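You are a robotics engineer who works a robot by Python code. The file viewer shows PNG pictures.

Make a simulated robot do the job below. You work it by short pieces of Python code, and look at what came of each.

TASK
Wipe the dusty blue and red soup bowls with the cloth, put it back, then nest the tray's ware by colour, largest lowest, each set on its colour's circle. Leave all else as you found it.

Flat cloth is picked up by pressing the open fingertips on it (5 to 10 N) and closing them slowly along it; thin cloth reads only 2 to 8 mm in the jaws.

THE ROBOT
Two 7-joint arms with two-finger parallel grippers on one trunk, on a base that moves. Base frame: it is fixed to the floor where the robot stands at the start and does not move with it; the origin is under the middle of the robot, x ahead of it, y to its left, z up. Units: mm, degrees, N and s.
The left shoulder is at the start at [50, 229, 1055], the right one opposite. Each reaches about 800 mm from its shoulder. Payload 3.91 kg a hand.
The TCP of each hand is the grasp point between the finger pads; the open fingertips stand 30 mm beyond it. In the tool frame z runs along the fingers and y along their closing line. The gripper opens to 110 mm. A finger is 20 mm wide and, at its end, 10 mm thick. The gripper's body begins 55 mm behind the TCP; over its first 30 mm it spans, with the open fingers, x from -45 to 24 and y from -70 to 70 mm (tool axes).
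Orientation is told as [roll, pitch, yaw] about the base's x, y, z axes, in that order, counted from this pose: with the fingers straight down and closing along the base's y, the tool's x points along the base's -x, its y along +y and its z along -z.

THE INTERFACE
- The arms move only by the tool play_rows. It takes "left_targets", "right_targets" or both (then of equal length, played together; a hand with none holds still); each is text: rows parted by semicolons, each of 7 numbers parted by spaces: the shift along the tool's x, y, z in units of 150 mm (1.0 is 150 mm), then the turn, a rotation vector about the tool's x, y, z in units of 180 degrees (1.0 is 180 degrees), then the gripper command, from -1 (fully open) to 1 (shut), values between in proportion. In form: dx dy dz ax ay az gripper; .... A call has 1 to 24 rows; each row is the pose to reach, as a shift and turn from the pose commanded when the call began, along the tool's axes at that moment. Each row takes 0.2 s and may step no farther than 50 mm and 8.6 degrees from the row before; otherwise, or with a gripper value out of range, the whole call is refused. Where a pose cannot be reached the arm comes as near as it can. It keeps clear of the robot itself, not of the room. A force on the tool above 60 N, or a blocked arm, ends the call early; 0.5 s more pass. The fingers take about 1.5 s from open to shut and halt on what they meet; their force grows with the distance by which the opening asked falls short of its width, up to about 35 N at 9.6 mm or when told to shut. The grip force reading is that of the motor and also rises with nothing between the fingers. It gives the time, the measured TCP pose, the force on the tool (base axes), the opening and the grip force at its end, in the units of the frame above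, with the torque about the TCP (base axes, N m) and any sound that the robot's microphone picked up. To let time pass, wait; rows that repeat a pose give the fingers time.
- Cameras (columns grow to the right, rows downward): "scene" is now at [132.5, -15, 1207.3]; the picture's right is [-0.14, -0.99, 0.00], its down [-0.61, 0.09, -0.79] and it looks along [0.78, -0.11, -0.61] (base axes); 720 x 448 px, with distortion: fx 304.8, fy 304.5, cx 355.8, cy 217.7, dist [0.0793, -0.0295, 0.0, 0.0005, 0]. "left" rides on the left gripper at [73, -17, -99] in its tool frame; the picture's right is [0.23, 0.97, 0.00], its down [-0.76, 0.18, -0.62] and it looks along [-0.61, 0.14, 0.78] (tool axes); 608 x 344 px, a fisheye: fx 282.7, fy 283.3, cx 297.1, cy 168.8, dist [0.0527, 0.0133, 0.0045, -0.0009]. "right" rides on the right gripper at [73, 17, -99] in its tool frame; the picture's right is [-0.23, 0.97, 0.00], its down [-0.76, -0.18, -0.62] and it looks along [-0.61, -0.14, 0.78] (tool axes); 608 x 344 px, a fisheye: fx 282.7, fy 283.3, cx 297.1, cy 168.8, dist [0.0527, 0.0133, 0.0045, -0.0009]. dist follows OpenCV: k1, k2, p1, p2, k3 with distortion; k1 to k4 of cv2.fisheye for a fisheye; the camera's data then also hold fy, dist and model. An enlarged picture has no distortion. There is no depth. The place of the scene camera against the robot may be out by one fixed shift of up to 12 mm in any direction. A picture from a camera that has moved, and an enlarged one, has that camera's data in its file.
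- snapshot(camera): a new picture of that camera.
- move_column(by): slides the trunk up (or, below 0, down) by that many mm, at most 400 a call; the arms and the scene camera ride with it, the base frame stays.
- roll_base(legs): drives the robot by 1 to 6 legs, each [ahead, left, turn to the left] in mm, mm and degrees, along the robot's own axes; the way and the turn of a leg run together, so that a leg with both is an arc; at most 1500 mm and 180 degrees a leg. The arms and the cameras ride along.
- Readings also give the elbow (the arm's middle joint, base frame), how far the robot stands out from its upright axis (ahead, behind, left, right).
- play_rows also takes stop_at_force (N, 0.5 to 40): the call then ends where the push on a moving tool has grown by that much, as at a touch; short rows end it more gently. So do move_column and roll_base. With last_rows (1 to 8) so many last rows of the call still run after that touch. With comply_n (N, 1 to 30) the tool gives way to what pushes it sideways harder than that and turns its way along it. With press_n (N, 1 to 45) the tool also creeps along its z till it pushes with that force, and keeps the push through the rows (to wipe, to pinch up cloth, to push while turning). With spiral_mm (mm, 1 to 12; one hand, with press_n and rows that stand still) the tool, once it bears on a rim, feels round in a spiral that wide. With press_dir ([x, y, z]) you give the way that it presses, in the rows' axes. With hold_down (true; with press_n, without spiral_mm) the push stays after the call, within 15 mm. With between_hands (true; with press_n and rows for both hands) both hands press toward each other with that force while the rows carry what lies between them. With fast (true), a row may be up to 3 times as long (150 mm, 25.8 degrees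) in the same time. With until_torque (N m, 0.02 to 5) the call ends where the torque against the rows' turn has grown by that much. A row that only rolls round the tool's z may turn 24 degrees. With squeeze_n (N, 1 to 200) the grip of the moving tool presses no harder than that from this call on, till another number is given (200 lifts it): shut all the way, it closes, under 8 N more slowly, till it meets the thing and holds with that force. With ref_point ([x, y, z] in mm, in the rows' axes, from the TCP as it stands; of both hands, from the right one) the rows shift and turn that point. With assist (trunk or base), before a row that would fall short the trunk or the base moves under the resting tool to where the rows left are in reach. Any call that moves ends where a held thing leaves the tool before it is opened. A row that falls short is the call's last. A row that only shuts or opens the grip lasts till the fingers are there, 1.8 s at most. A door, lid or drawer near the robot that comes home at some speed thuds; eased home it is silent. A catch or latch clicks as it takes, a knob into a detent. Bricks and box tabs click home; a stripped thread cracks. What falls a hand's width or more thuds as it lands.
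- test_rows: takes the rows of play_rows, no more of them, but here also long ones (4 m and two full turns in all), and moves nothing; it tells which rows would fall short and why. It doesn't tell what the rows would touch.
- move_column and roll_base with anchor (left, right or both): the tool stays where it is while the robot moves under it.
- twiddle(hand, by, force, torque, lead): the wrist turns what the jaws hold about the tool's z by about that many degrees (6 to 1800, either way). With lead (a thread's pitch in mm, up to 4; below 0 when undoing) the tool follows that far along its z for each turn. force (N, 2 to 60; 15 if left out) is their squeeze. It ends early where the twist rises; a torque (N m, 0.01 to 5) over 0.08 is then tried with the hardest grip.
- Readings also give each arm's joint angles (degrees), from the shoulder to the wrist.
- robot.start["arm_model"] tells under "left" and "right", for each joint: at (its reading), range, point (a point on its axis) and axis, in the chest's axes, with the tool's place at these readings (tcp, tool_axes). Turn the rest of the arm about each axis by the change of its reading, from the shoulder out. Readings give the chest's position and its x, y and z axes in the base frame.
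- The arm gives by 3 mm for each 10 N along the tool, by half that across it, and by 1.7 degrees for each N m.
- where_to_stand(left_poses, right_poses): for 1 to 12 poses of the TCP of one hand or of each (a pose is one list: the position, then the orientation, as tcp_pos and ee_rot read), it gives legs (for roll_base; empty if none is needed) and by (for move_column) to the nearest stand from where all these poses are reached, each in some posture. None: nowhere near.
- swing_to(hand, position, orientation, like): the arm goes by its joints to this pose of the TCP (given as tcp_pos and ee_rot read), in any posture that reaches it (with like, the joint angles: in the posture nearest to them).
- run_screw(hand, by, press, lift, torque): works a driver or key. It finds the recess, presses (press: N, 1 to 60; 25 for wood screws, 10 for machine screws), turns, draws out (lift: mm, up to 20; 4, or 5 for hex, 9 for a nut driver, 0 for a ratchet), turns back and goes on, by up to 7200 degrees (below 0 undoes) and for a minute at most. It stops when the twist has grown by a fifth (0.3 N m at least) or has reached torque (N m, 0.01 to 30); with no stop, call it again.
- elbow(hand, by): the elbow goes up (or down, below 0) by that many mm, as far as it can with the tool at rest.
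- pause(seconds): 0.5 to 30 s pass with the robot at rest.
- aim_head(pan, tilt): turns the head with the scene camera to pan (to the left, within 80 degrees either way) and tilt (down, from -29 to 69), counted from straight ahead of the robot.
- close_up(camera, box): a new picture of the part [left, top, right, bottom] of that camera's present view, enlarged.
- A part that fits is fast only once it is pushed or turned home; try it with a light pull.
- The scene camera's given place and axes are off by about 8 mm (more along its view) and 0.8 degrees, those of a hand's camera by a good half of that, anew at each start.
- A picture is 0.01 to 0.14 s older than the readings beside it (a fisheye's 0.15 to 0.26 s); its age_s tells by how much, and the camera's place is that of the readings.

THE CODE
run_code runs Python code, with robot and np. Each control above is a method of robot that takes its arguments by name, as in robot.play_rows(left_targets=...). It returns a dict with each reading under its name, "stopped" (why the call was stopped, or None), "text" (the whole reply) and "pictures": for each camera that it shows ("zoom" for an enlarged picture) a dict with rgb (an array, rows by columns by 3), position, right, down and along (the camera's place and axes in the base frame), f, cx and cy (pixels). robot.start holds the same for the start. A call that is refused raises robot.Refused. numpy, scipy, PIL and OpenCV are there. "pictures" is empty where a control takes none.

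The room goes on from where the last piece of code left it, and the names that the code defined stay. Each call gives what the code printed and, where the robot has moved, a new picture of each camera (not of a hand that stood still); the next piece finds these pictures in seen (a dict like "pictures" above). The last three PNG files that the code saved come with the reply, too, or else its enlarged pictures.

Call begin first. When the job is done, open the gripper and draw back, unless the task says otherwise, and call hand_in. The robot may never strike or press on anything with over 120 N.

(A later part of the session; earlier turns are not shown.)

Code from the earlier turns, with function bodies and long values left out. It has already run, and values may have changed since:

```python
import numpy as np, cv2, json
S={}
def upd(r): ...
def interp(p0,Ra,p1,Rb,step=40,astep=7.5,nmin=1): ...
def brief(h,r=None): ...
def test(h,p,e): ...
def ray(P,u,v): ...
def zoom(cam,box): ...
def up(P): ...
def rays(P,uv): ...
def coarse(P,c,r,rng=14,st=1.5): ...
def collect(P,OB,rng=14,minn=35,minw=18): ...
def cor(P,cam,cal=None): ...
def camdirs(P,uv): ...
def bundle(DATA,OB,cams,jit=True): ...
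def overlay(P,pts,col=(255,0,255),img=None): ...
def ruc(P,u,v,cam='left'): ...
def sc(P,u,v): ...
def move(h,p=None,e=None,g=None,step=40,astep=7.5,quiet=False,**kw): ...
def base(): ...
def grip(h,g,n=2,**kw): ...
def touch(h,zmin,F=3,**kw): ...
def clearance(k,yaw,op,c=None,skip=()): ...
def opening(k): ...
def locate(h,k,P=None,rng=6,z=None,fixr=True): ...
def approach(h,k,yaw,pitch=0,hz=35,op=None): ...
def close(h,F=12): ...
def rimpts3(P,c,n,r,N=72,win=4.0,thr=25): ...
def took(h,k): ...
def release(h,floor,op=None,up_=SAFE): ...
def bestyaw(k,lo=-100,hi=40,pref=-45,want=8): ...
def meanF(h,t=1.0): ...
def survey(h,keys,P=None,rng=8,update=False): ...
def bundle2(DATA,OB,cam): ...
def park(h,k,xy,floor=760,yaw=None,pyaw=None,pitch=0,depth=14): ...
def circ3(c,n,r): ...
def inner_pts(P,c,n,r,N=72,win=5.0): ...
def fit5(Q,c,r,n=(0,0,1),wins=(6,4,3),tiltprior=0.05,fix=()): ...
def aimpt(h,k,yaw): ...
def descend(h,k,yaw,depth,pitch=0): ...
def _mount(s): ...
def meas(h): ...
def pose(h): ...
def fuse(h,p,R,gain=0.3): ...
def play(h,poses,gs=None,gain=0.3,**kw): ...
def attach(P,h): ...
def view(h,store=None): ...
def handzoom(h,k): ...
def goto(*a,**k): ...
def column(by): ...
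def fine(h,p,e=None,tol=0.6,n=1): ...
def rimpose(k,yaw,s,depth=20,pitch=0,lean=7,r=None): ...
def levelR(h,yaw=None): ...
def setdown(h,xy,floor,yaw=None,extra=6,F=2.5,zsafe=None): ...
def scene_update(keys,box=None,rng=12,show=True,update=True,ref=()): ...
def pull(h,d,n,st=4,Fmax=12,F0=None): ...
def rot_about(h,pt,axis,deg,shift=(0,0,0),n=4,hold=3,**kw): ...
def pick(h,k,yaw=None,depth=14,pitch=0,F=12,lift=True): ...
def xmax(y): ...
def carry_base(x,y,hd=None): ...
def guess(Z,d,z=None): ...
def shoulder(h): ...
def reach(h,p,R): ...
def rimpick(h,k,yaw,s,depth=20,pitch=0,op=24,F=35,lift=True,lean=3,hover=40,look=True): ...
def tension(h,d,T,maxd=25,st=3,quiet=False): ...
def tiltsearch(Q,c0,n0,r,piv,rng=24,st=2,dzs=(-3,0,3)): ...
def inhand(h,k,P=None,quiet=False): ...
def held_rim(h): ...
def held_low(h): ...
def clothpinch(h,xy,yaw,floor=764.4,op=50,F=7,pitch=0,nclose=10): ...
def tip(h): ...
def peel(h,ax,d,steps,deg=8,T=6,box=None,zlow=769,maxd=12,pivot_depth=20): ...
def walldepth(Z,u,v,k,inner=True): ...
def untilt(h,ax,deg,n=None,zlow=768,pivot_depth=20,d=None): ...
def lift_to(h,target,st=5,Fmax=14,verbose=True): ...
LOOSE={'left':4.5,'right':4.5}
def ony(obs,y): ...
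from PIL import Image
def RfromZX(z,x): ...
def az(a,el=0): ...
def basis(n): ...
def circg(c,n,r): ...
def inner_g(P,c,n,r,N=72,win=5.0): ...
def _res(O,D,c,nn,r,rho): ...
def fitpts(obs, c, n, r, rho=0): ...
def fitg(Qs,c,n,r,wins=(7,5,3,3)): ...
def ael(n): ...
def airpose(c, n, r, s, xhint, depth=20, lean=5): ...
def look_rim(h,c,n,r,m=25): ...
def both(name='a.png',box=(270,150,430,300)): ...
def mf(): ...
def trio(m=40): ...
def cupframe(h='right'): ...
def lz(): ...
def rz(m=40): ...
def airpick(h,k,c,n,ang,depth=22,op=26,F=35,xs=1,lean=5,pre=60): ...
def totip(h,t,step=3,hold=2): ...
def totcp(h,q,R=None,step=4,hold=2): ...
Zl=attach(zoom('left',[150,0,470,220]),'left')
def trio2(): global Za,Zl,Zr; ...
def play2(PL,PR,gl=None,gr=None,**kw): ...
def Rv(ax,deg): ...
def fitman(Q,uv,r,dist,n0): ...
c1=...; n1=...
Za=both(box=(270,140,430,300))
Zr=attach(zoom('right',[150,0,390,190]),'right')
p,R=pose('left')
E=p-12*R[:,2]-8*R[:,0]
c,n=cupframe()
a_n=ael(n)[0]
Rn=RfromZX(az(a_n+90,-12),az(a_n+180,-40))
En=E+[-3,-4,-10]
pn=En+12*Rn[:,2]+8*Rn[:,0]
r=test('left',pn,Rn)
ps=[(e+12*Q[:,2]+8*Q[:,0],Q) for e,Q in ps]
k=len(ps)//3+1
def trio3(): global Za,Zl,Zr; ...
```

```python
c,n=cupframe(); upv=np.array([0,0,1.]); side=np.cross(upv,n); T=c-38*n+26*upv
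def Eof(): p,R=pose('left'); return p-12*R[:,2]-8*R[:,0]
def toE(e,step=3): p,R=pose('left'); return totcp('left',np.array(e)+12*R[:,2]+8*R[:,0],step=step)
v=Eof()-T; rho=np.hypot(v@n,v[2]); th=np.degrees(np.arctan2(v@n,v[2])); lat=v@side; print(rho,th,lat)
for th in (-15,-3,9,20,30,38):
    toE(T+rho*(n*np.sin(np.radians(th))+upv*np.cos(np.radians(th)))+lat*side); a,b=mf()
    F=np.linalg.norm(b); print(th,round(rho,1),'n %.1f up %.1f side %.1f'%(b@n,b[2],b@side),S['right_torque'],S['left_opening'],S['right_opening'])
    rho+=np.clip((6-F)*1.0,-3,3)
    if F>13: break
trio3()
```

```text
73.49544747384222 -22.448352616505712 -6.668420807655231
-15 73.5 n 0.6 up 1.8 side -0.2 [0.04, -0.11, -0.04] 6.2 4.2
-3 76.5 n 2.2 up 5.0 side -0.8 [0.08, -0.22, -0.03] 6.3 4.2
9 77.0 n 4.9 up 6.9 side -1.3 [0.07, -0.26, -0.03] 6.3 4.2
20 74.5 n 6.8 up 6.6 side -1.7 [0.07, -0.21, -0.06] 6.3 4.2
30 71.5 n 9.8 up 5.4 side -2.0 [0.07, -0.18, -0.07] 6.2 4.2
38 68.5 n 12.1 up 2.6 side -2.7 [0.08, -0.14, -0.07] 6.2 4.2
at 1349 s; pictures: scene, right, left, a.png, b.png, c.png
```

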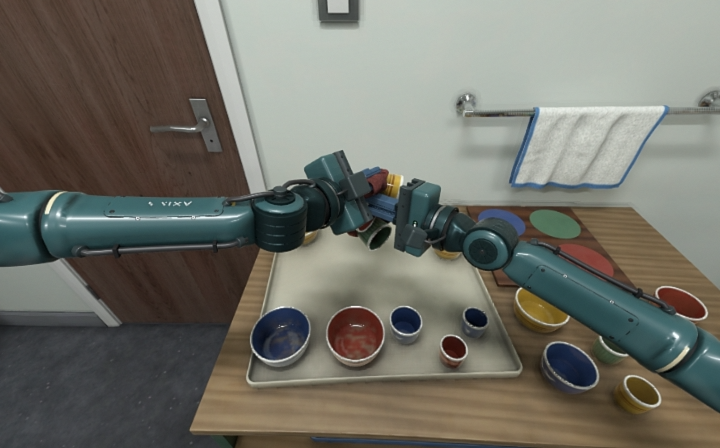

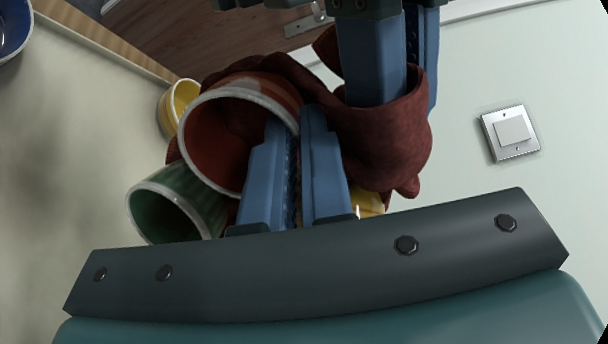

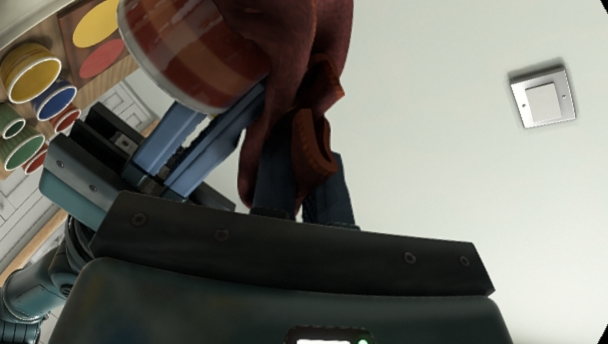

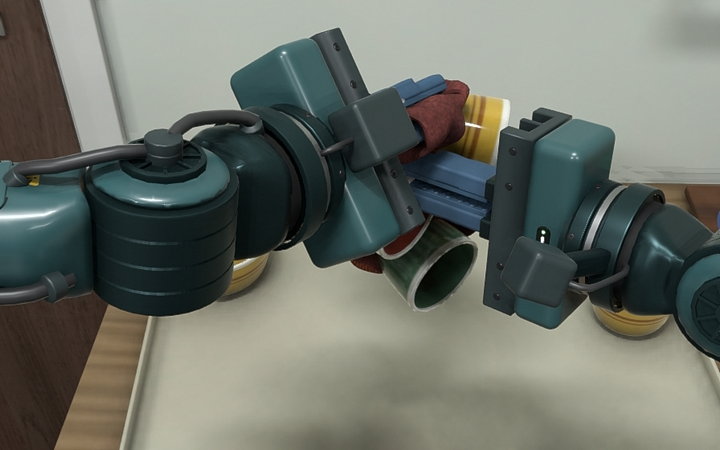

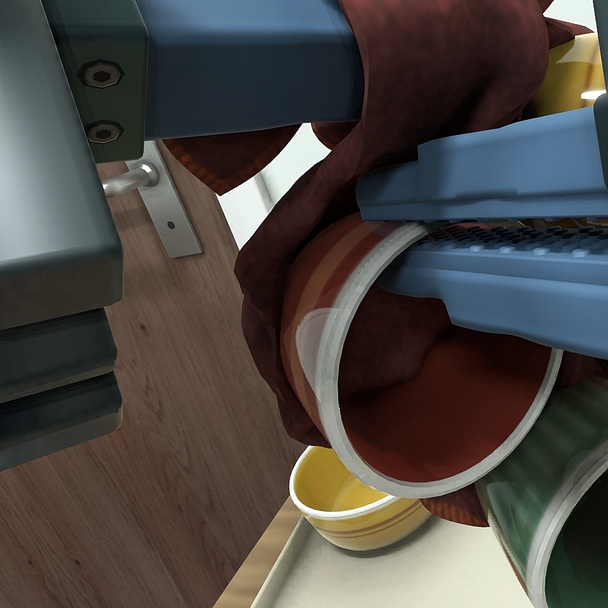

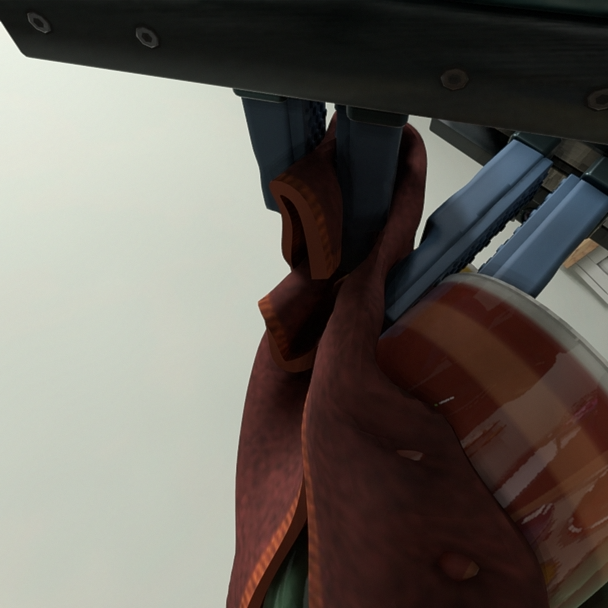

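```python
toE(T+71*(n*np.sin(np.radians(28))+upv*np.cos(np.radians(28)))+lat*side)
d=n*np.sin(np.radians(30))+upv*np.cos(np.radians(30))
for i in range(14):
    toE(Eof()+3*d); a,b=mf(); F=np.linalg.norm(b)
    rel=np.array(S['left_tcp_pos'])-np.array(S['right_tcp_pos'])
    print(i,'n %.1f up %.1f side %.1f'%(b@n,b[2],b@side),S['right_torque'],S['left_opening'],S['right_opening'],'rel %.1f'%(rel@d))
    if F>27 or S['right_opening']>6.3 or S['left_opening']<3: break
trio3()
```

```text
0 n 8.9 up 6.7 side -2.0 [0.07, -0.22, -0.05] 6.2 4.2 rel 32.9
1 n 10.2 up 7.8 side -2.0 [0.08, -0.31, -0.09] 6.3 4.2 rel 33.1
2 n 11.5 up 9.0 side -2.1 [0.15, -0.31, -0.09] 6.3 4.2 rel 34.2
3 n 12.2 up 10.3 side -2.1 [0.18, -0.31, -0.08] 6.3 4.2 rel 36.3
4 n 13.3 up 11.7 side -2.5 [0.16, -0.38, -0.11] 6.3 4.3 rel 36.9
5 n 14.4 up 12.8 side -2.5 [0.21, -0.41, -0.1] 6.3 4.3 rel 37.3
6 n 14.9 up 13.4 side -1.8 [0.21, -0.37, -0.07] 6.3 4.6 rel 39.3
7 n 15.3 up 14.6 side -2.1 [0.28, -0.41, -0.09] 6.3 4.6 rel 40.7
8 n 16.7 up 15.9 side -1.8 [0.36, -0.38, -0.07] 6.3 5.1 rel 41.2
9 n 17.5 up 16.9 side -1.5 [0.37, -0.43, -0.07] 6.4 5.2 rel 42.6
10 n 19.0 up 19.3 side -1.4 [0.45, -0.47, -0.07] 6.4 4.9 rel 43.4
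11 n 20.4 up 20.4 side -1.6 [0.49, -0.53, -0.08] 6.4 5.1 rel 45.1
at 1374 s; pictures: scene, right, left, a.png, b.png, c.png
```

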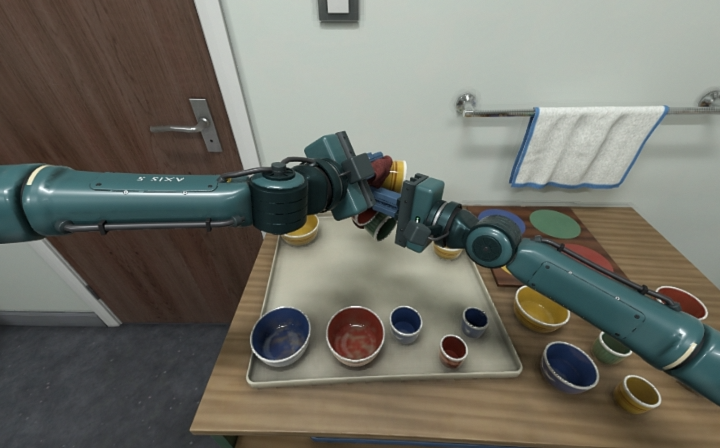

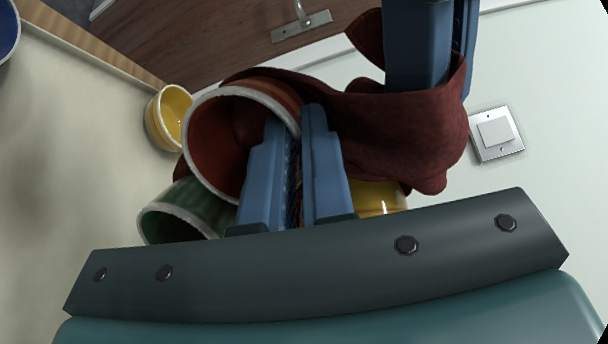

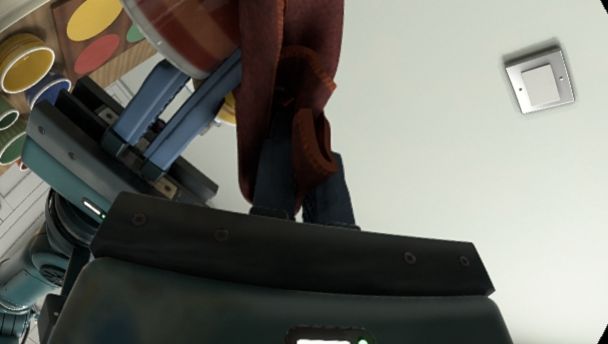

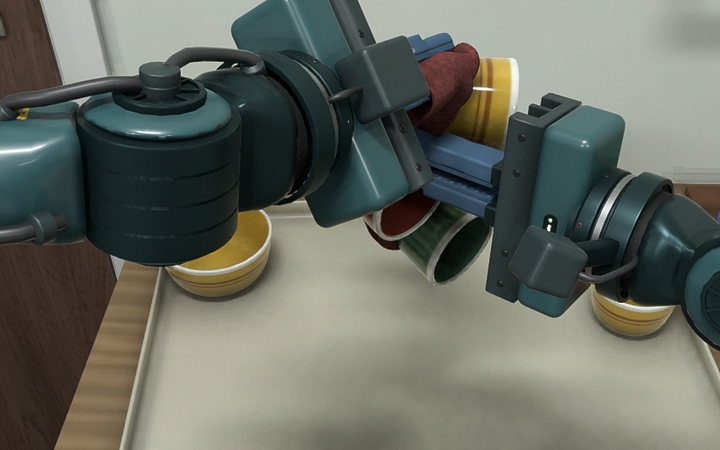

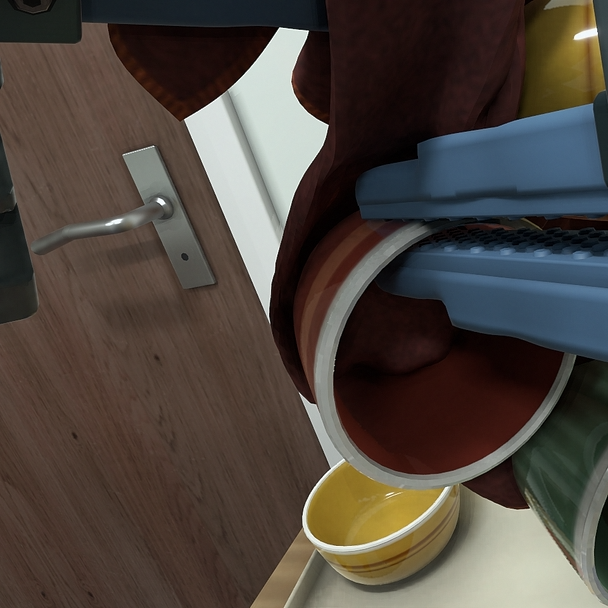

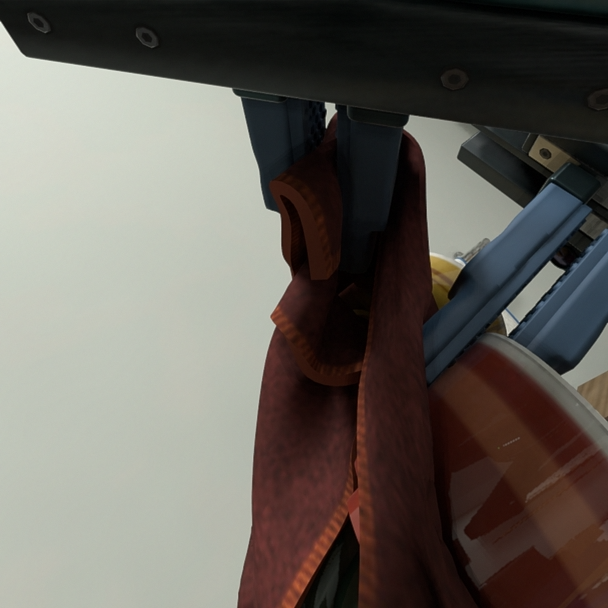

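```python
toE(Eof()-36*d,step=4); print(mf())
rho=70
for th in (10,-10,-30,-50,-70,-85,-100):
    toE(T+rho*(n*np.sin(np.radians(th))+upv*np.cos(np.radians(th)))+lat*side,step=4); a,b=mf()
    F=np.linalg.norm(b+[0,0,2]); print(th,round(rho,1),'n %.1f up %.1f side %.1f'%(b@n,b[2],b@side),S['right_torque'],S['left_opening'],S['right_opening'])
    rho+=np.clip((5-F)*1.5,-4,6)
    if F>15: break
trio3()
```

```text
(array([ 3.77,  2.77, -6.08]), array([-4.08, -2.92,  1.77]))
10 70 n 1.4 up 0.3 side -0.9 [-0.06, -0.02, 0.01] 6.2 5.0
-10 73.2 n 0.1 up 0.3 side -0.5 [-0.04, -0.05, -0.01] 6.2 5.0
-30 77.1 n -0.5 up -0.4 side -0.3 [-0.01, -0.05, 0.01] 6.2 5.0
-50 82.2 n -1.3 up -0.8 side 0.4 [-0.01, -0.01, 0.03] 6.2 5.0
-70 87.0 n -2.3 up -1.4 side 0.2 [0.0, 0.05, 0.08] 6.2 5.0
-85 90.9 n -2.4 up -2.5 side 0.2 [-0.04, 0.06, 0.08] 6.2 5.0
-100 94.8 n -2.8 up -3.8 side 0.5 [-0.02, 0.11, 0.08] 6.2 5.0
at 1398 s; pictures: scene, right, left, a.png, b.png, c.png
```

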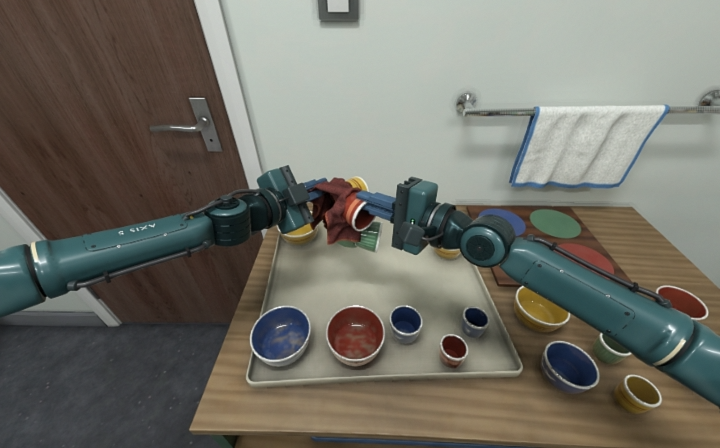

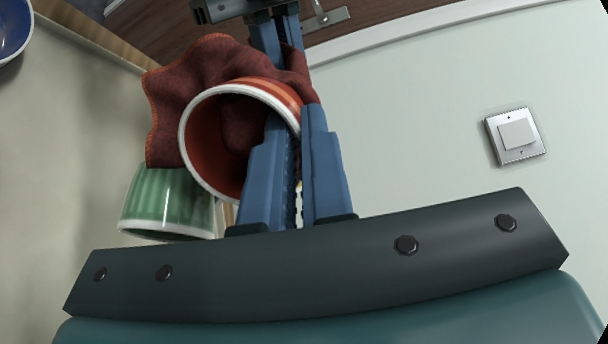

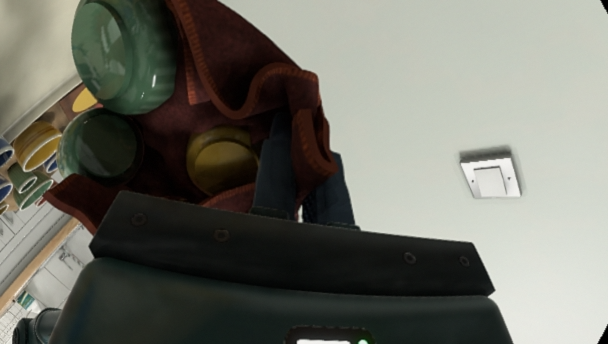

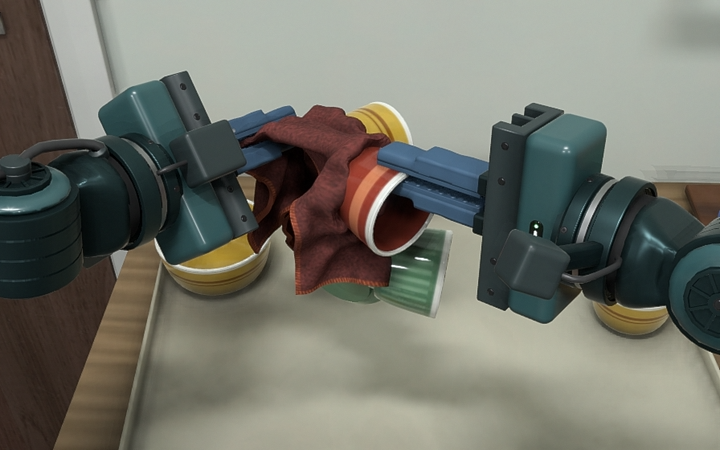

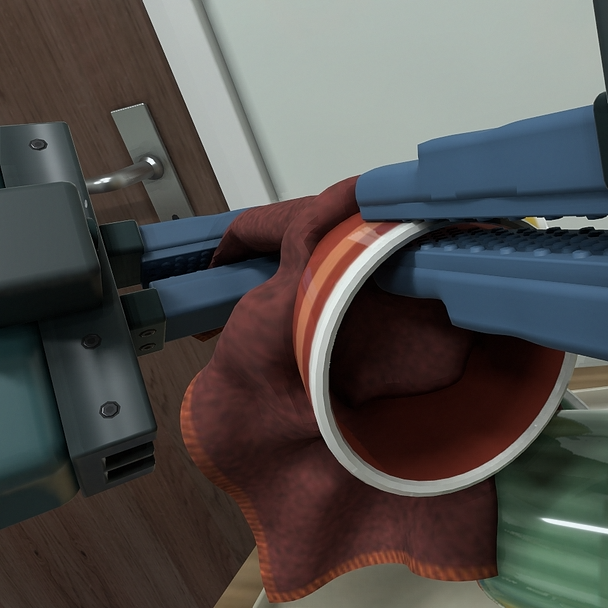

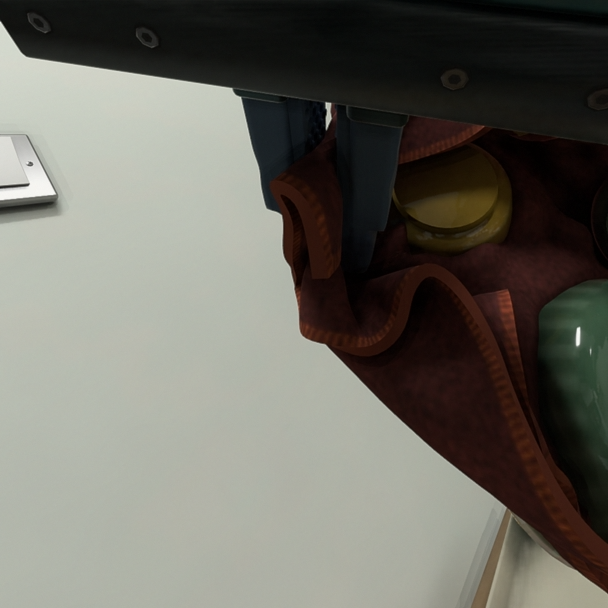

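```python
Z=attach(zoom('left',[40,0,290,230]),'left'); im=up(Z).astype(float)/255; Image.fromarray((im**0.55*255).astype(np.uint8)).resize((1000,1000)).save('c.png')
Z=attach(zoom('left',[150,100,270,220]),'left'); im=up(Z).astype(float)/255; Image.fromarray((im**0.5*255).astype(np.uint8)).save('b.png')
```

```text
at 1398 s; pictures: c.png, b.png
```

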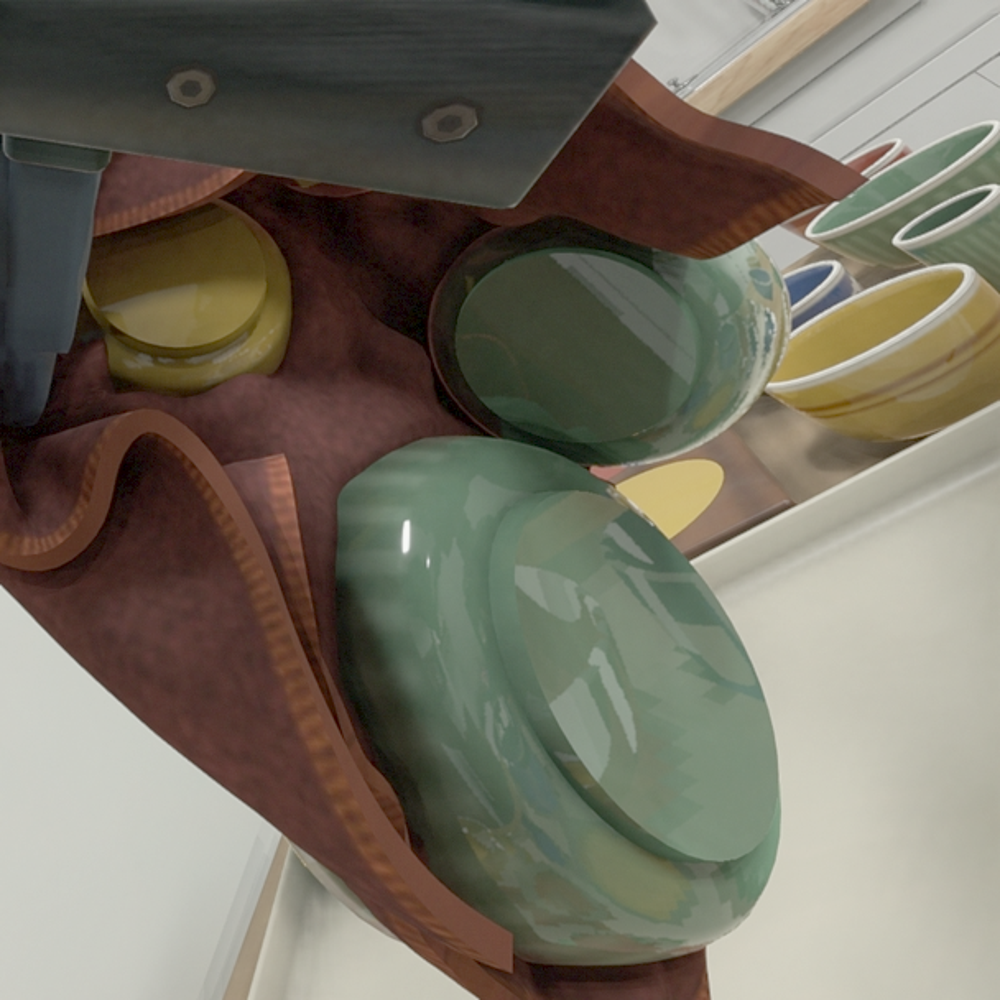

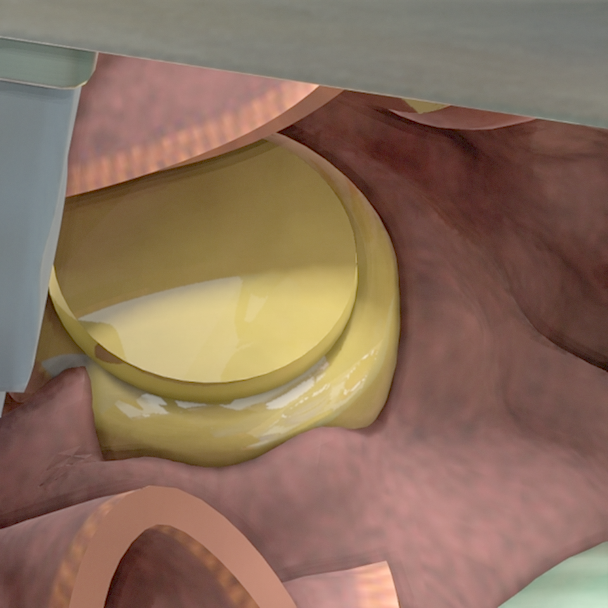

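```python
d=-n*np.cos(np.radians(8))-upv*np.sin(np.radians(8))
ims=[]
for i in range(20):
    toE(Eof()+4*d); a,b=mf(); F=np.linalg.norm(b)
    rel=np.array(S['left_tcp_pos'])-np.array(S['right_tcp_pos'])
    print(i,'n %.1f up %.1f side %.1f'%(b@n,b[2],b@side),S['right_torque'],S['left_opening'],S['right_opening'],'rel %.1f'%(rel@d))
    if F>32 or S['right_opening']>6.5 or S['right_opening']<3.5 or S['left_opening']<3: break
trio3()
```

```text
0 n -3.1 up -3.4 side 0.2 [-0.04, 0.08, 0.05] 6.2 5.0 rel 146.1
1 n -4.7 up -3.9 side 0.2 [-0.05, 0.12, 0.08] 6.2 5.0 rel 149.0
2 n -6.5 up -4.0 side 0.2 [-0.06, 0.1, 0.14] 6.2 5.0 rel 150.9
3 n -8.3 up -4.4 side 0.2 [-0.09, 0.12, 0.12] 6.2 4.8 rel 152.2
4 n -10.7 up -4.9 side 0.7 [-0.04, 0.13, 0.13] 6.2 4.2 rel 156.0
5 n -12.6 up -5.1 side 0.1 [-0.13, 0.15, 0.13] 6.3 4.2 rel 155.4
6 n -15.7 up -6.2 side 0.2 [-0.1, 0.14, 0.19] 6.3 4.2 rel 158.0
7 n -17.3 up -6.0 side 0.7 [-0.07, 0.14, 0.18] 6.3 4.2 rel 159.1
8 n -20.5 up -6.4 side 0.8 [-0.15, 0.14, 0.17] 6.3 4.2 rel 160.7
9 n -22.4 up -6.8 side 0.8 [-0.1, 0.16, 0.21] 6.4 4.2 rel 163.4
10 n -25.1 up -7.6 side 1.3 [-0.12, 0.16, 0.15] 6.4 4.2 rel 163.4
11 n -27.1 up -8.1 side 1.4 [-0.13, 0.17, 0.16] 6.4 4.4 rel 164.6
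12 n -25.5 up -7.1 side 1.5 [-0.02, 0.06, 0.03] 6.3 4.4 rel 171.8
13 n -26.3 up -6.6 side 1.2 [0.07, 0.02, 0.01] 6.3 4.4 rel 173.8
14 n -28.6 up -7.0 side 1.5 [0.07, -0.03, -0.02] 6.2 4.4 rel 176.7
15 n -31.8 up -7.3 side 2.0 [0.08, -0.01, -0.02] 6.2 4.4 rel 178.5
at 1430 s; pictures: scene, right, left, a.png, b.png, c.png
```

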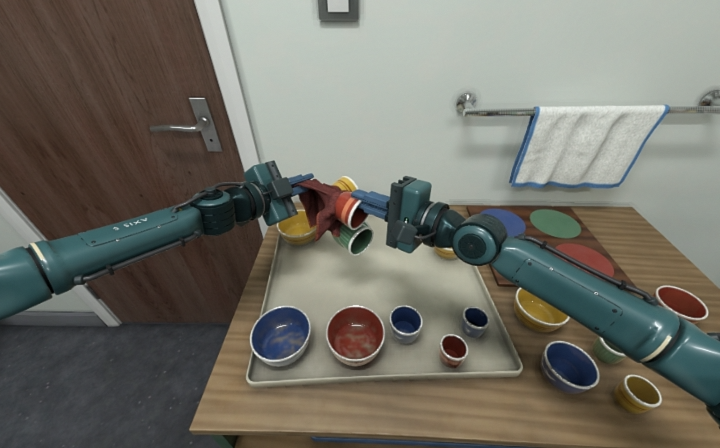

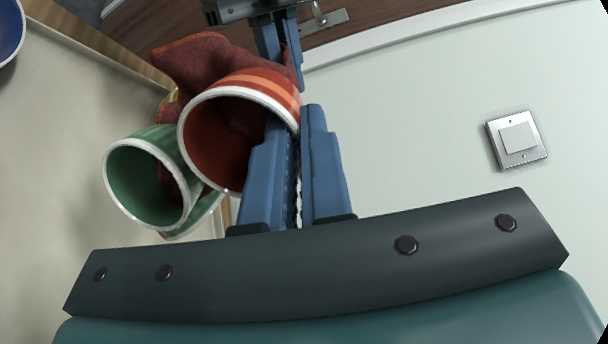

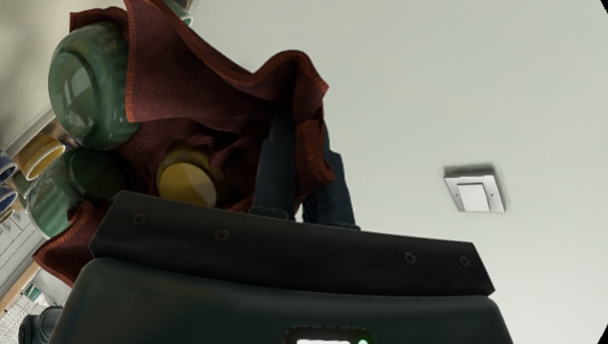

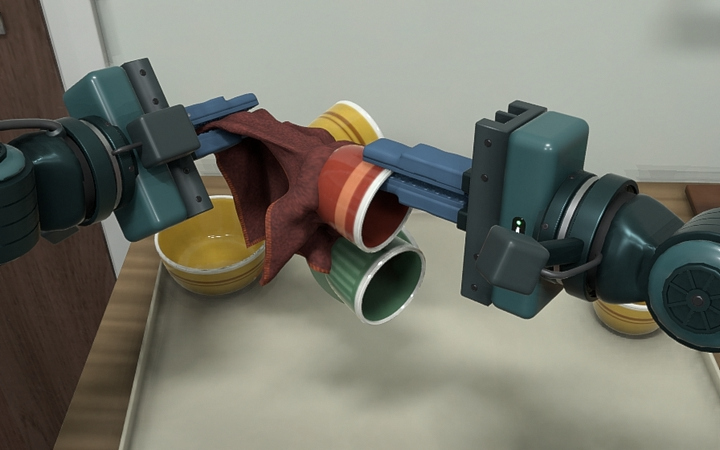

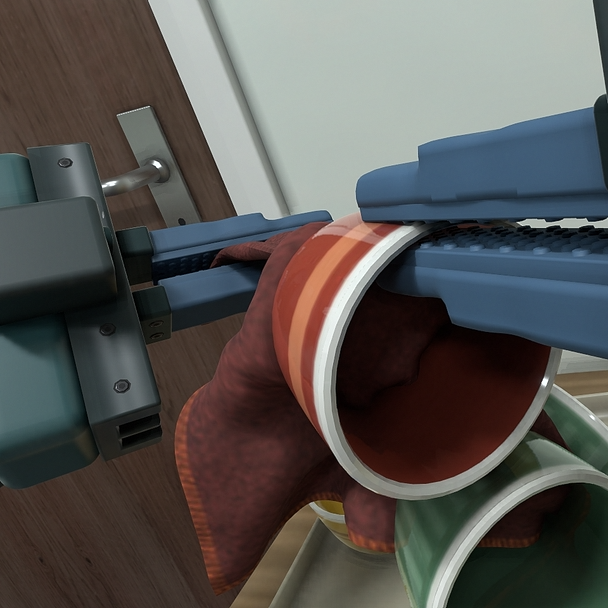

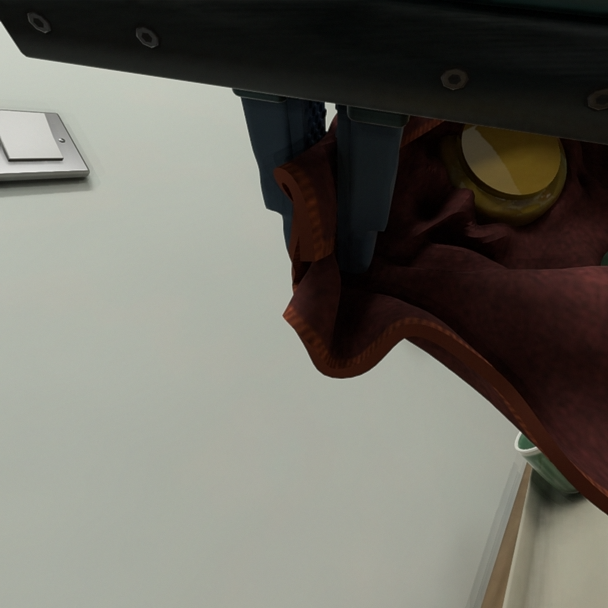

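```python
Z=zoom('scene',[315,175,375,230]); Image.fromarray(Z['rgb']).save('a.png')
Z=attach(zoom('right',[170,40,310,200]),'right'); im=np.rot90(Z['rgb'],1).astype(float)/255; Image.fromarray((im**0.55*255).astype(np.uint8)).save('b.png')
print(pose('left')[0],pose('right')[0],mf())
```

```text
[ 836.5    66.8  1000.79] [ 720.52  -79.31 1038.07] (array([-20.52, -23.8 ,   2.99]), array([20.33, 23.8 , -7.23]))
at 1431 s; pictures: scene, a.png, b.png
```

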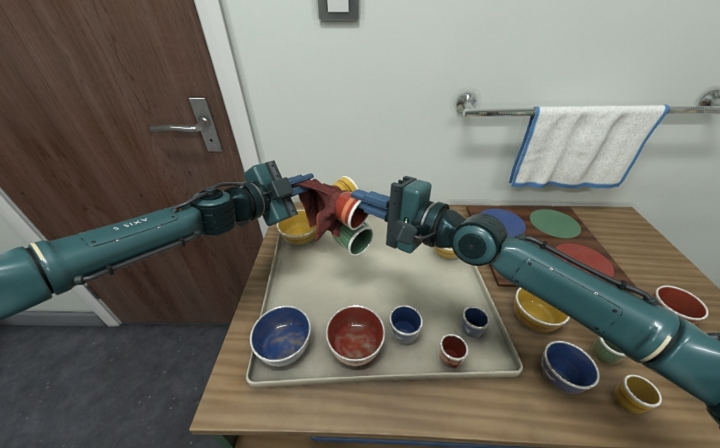

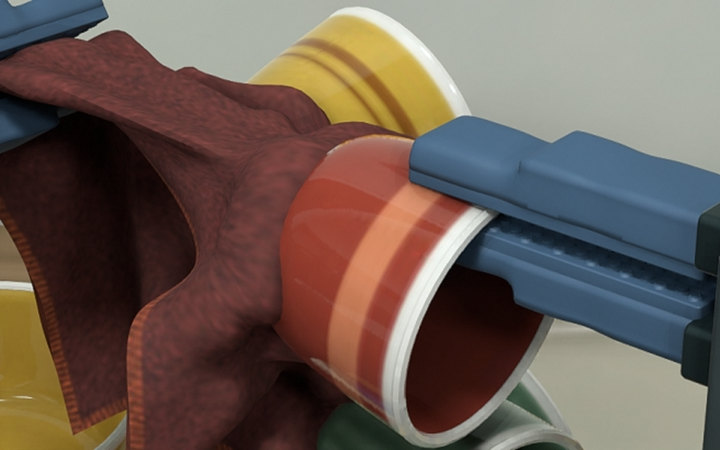

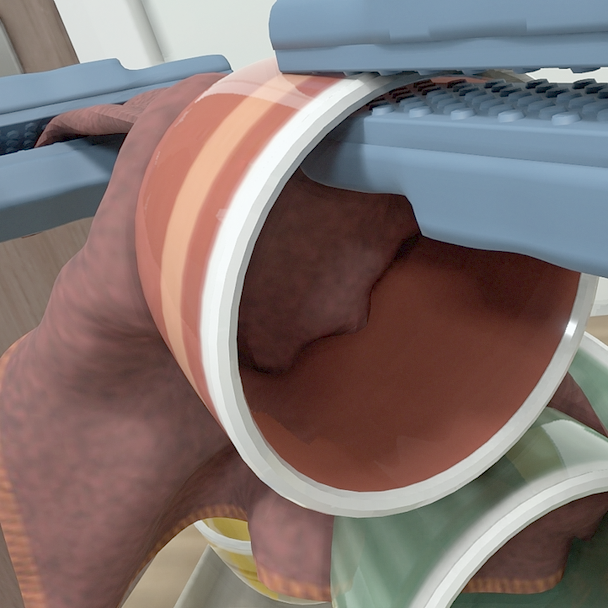

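```python
toE(Eof()-30*d,step=4); print(mf())
pl,Rl=pose('left'); pr,Rr=pose('right'); sh=np.array([-15,-85,55.])
fs=list(np.arange(1,15)/14)+[1,1]
play2([(pl+sh*f,Rl) for f in fs],[(pr+sh*f,Rr) for f in fs]); print(mf())
LOOSE['left']=30; LOOSE['right']=30
def ramp(d,Fmax,st=4,nmax=30,h='left',wait=0.5):
    o='right' if h=='left' else 'left'; Fp=0
    for i in range(nmax):
        p,R=pose(h); r=play(h,[(p+d*st/2,R),(p+d*st,R)]+[(p+d*st,R)]*2,gain=0); b=np.array(S[o+'_force']); F=np.linalg.norm(b)
        rel=np.array(S[h+'_tcp_pos'])-np.array(S[o+'_tcp_pos'])
        print(i,'F %.1f'%F,b,S['right_torque'],S['left_opening'],S['right_opening'],'rel %.1f'%(rel@d),'<-- GAVE' if F<Fp-0.5 else '',r['stopped'] or '')
        if F>Fmax or r['stopped'] or F<Fp-12 or S['right_opening']>6.8 or S['right_opening']<3.3 or S['left_opening']<3: break
        Fp=F
ramp(d,44)
trio3()
```

```text
(array([-5.39, -6.37,  0.05]), array([ 5.31,  6.52, -3.98]))
(array([-6.6 , -7.43,  0.19]), array([ 6.61,  7.71, -4.15]))
0 F 13.7 [ 8.1 10.2 -4.4] [0.0, 0.02, 0.04] 6.5 4.4 rel 171.4  
1 F 16.5 [10.  12.3 -4.6] [0.03, 0.05, 0.01] 6.5 4.4 rel 172.0  
2 F 19.0 [11.7 13.7 -5.9] [0.02, 0.04, 0.01] 6.6 4.4 rel 174.0  
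3 F 21.5 [13.9 15.7 -4.9] [0.05, 0.01, 0.01] 6.6 4.4 rel 173.6  
4 F 23.8 [15.  17.6 -5.5] [0.02, 0.0, -0.03] 6.6 4.4 rel 175.9  
5 F 28.1 [17.7 20.8 -6.5] [0.07, 0.01, -0.03] 6.5 4.4 rel 177.5  
6 F 31.5 [19.6 23.8 -6.5] [0.13, -0.02, -0.03] 6.5 4.4 rel 176.9  
7 F 33.1 [21.7 23.7 -7.9] [0.12, -0.02, -0.01] 6.5 4.4 rel 177.3  
8 F 36.0 [23.6 26.2 -7.2] [0.1, -0.04, -0.07] 6.6 4.4 rel 178.5  
9 F 37.6 [23.9 28.1 -7.4] [0.12, -0.05, -0.02] 6.6 4.4 rel 180.8  
10 F 37.5 [24.  27.5 -8.6] [0.09, -0.03, -0.09] 6.3 4.4 rel 184.9  
11 F 38.7 [24.7 28.7 -7.8] [0.1, -0.04, -0.09] 6.5 4.3 rel 187.8  
12 F 38.0 [24.6 28.1 -7. ] [0.06, -0.04, -0.07] 6.6 4.3 rel 194.5 <-- GAVE 
13 F 33.5 [21.9 24.2 -7.5] [0.14, -0.1, 0.11] 6.1 4.3 rel 200.3 <-- GAVE 
14 F 33.4 [21.6 24.3 -7.8] [0.18, -0.09, 0.11] 6.1 4.3 rel 203.9  
15 F 32.3 [20.6 24.  -6.7] [0.15, -0.08, 0.13] 6.0 4.3 rel 210.1 <-- GAVE 
16 F 28.1 [18.  20.7 -6.3] [0.15, -0.09, 0.15] 4.5 4.3 rel 218.2 <-- GAVE 
17 F 31.5 [20.3 23.  -7.3] [0.18, -0.09, 0.16] 4.5 4.3 rel 220.4  
18 F 33.4 [21.7 24.4 -7.2] [0.21, -0.13, 0.14] 4.5 4.3 rel 220.4  
19 F 36.0 [22.9 27.  -6.4] [0.2, -0.09, 0.17] 4.5 4.3 rel 222.7  
20 F 38.9 [25.4 28.3 -8.2] [0.22, -0.11, 0.07] 4.5 4.5 rel 223.2  
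21 F 0.7 [-0.5  0.2 -0.4] [0.0, -0.02, -0.02] 4.2 0.0 rel 269.8 <-- GAVE stopped in row 4 (right hand): the held thing left the tool; the commanded pose is now the measured one
at 1461 s; pictures: scene, right, left, a.png, b.png, c.png
```

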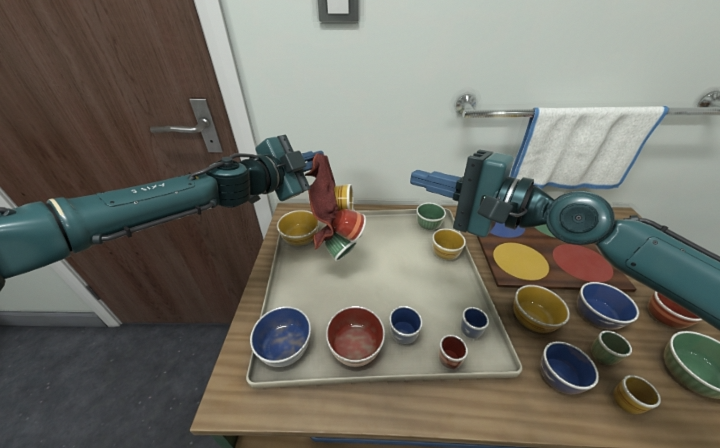

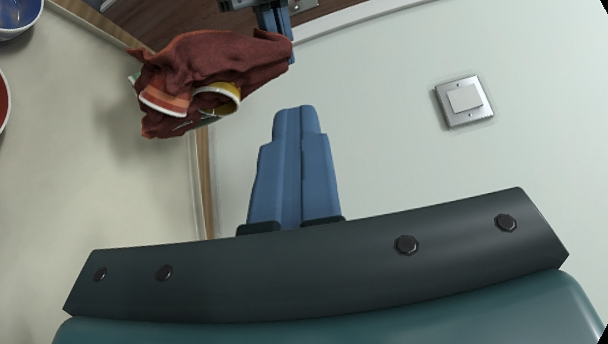

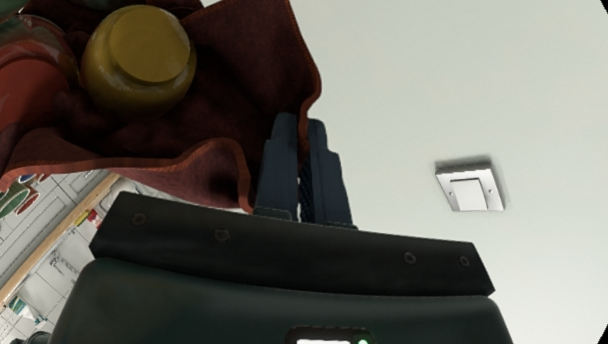

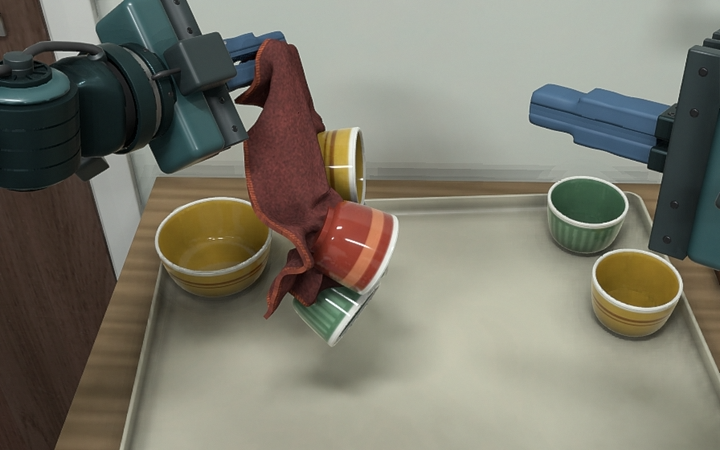

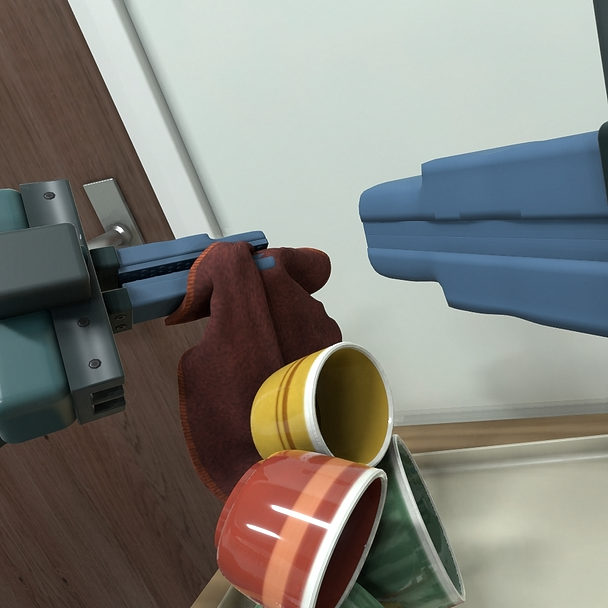

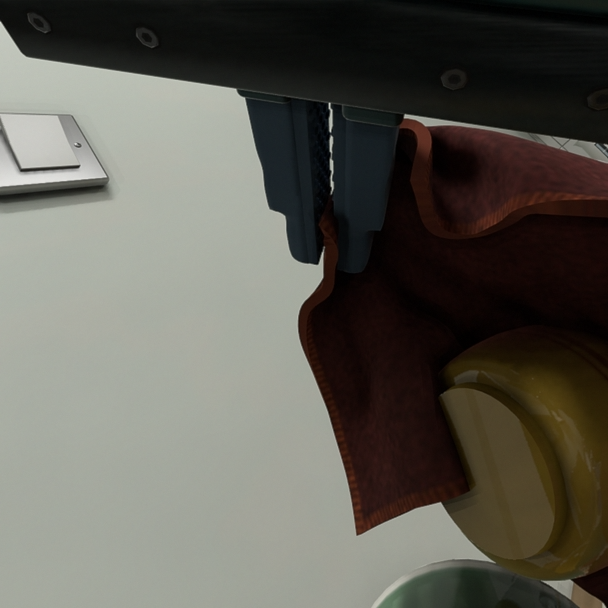

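```python
LOOSE['left']=7; LOOSE['right']=4.5
print(r['text'][-300:] if False else '')
r=robot.pause(seconds=4); upd(r); print([l for l in r['text'].split('\n') if 'sound' in l or 'heard' in l]); brief('left')
def gam(im,g=0.6): return ((im/255.)**g*255).astype(np.uint8)
Za=zoom('scene',[290,145,380,270]); Image.fromarray(gam(Za['rgb'],0.8)).resize((1200,750)).save('a.png')
Zr=attach(zoom('right',[100,0,320,170]),'right'); Image.fromarray(gam(np.rot90(Zr['rgb'],1))).resize((900,900)).save('b.png')
Zl=attach(zoom('left',[0,0,340,230]),'left'); Image.fromarray(gam(up(Zl),0.55)).resize((900,900)).save('c.png')
```

```text
[]
left p=[864.4, 45.4, 1042.8] rot=[74.9, -38.2, -117.8] F=[-1.0, 0.0, -4.4] open=4.2 gf=34.9
at 1467 s; pictures: scene, a.png, b.png, c.png
```

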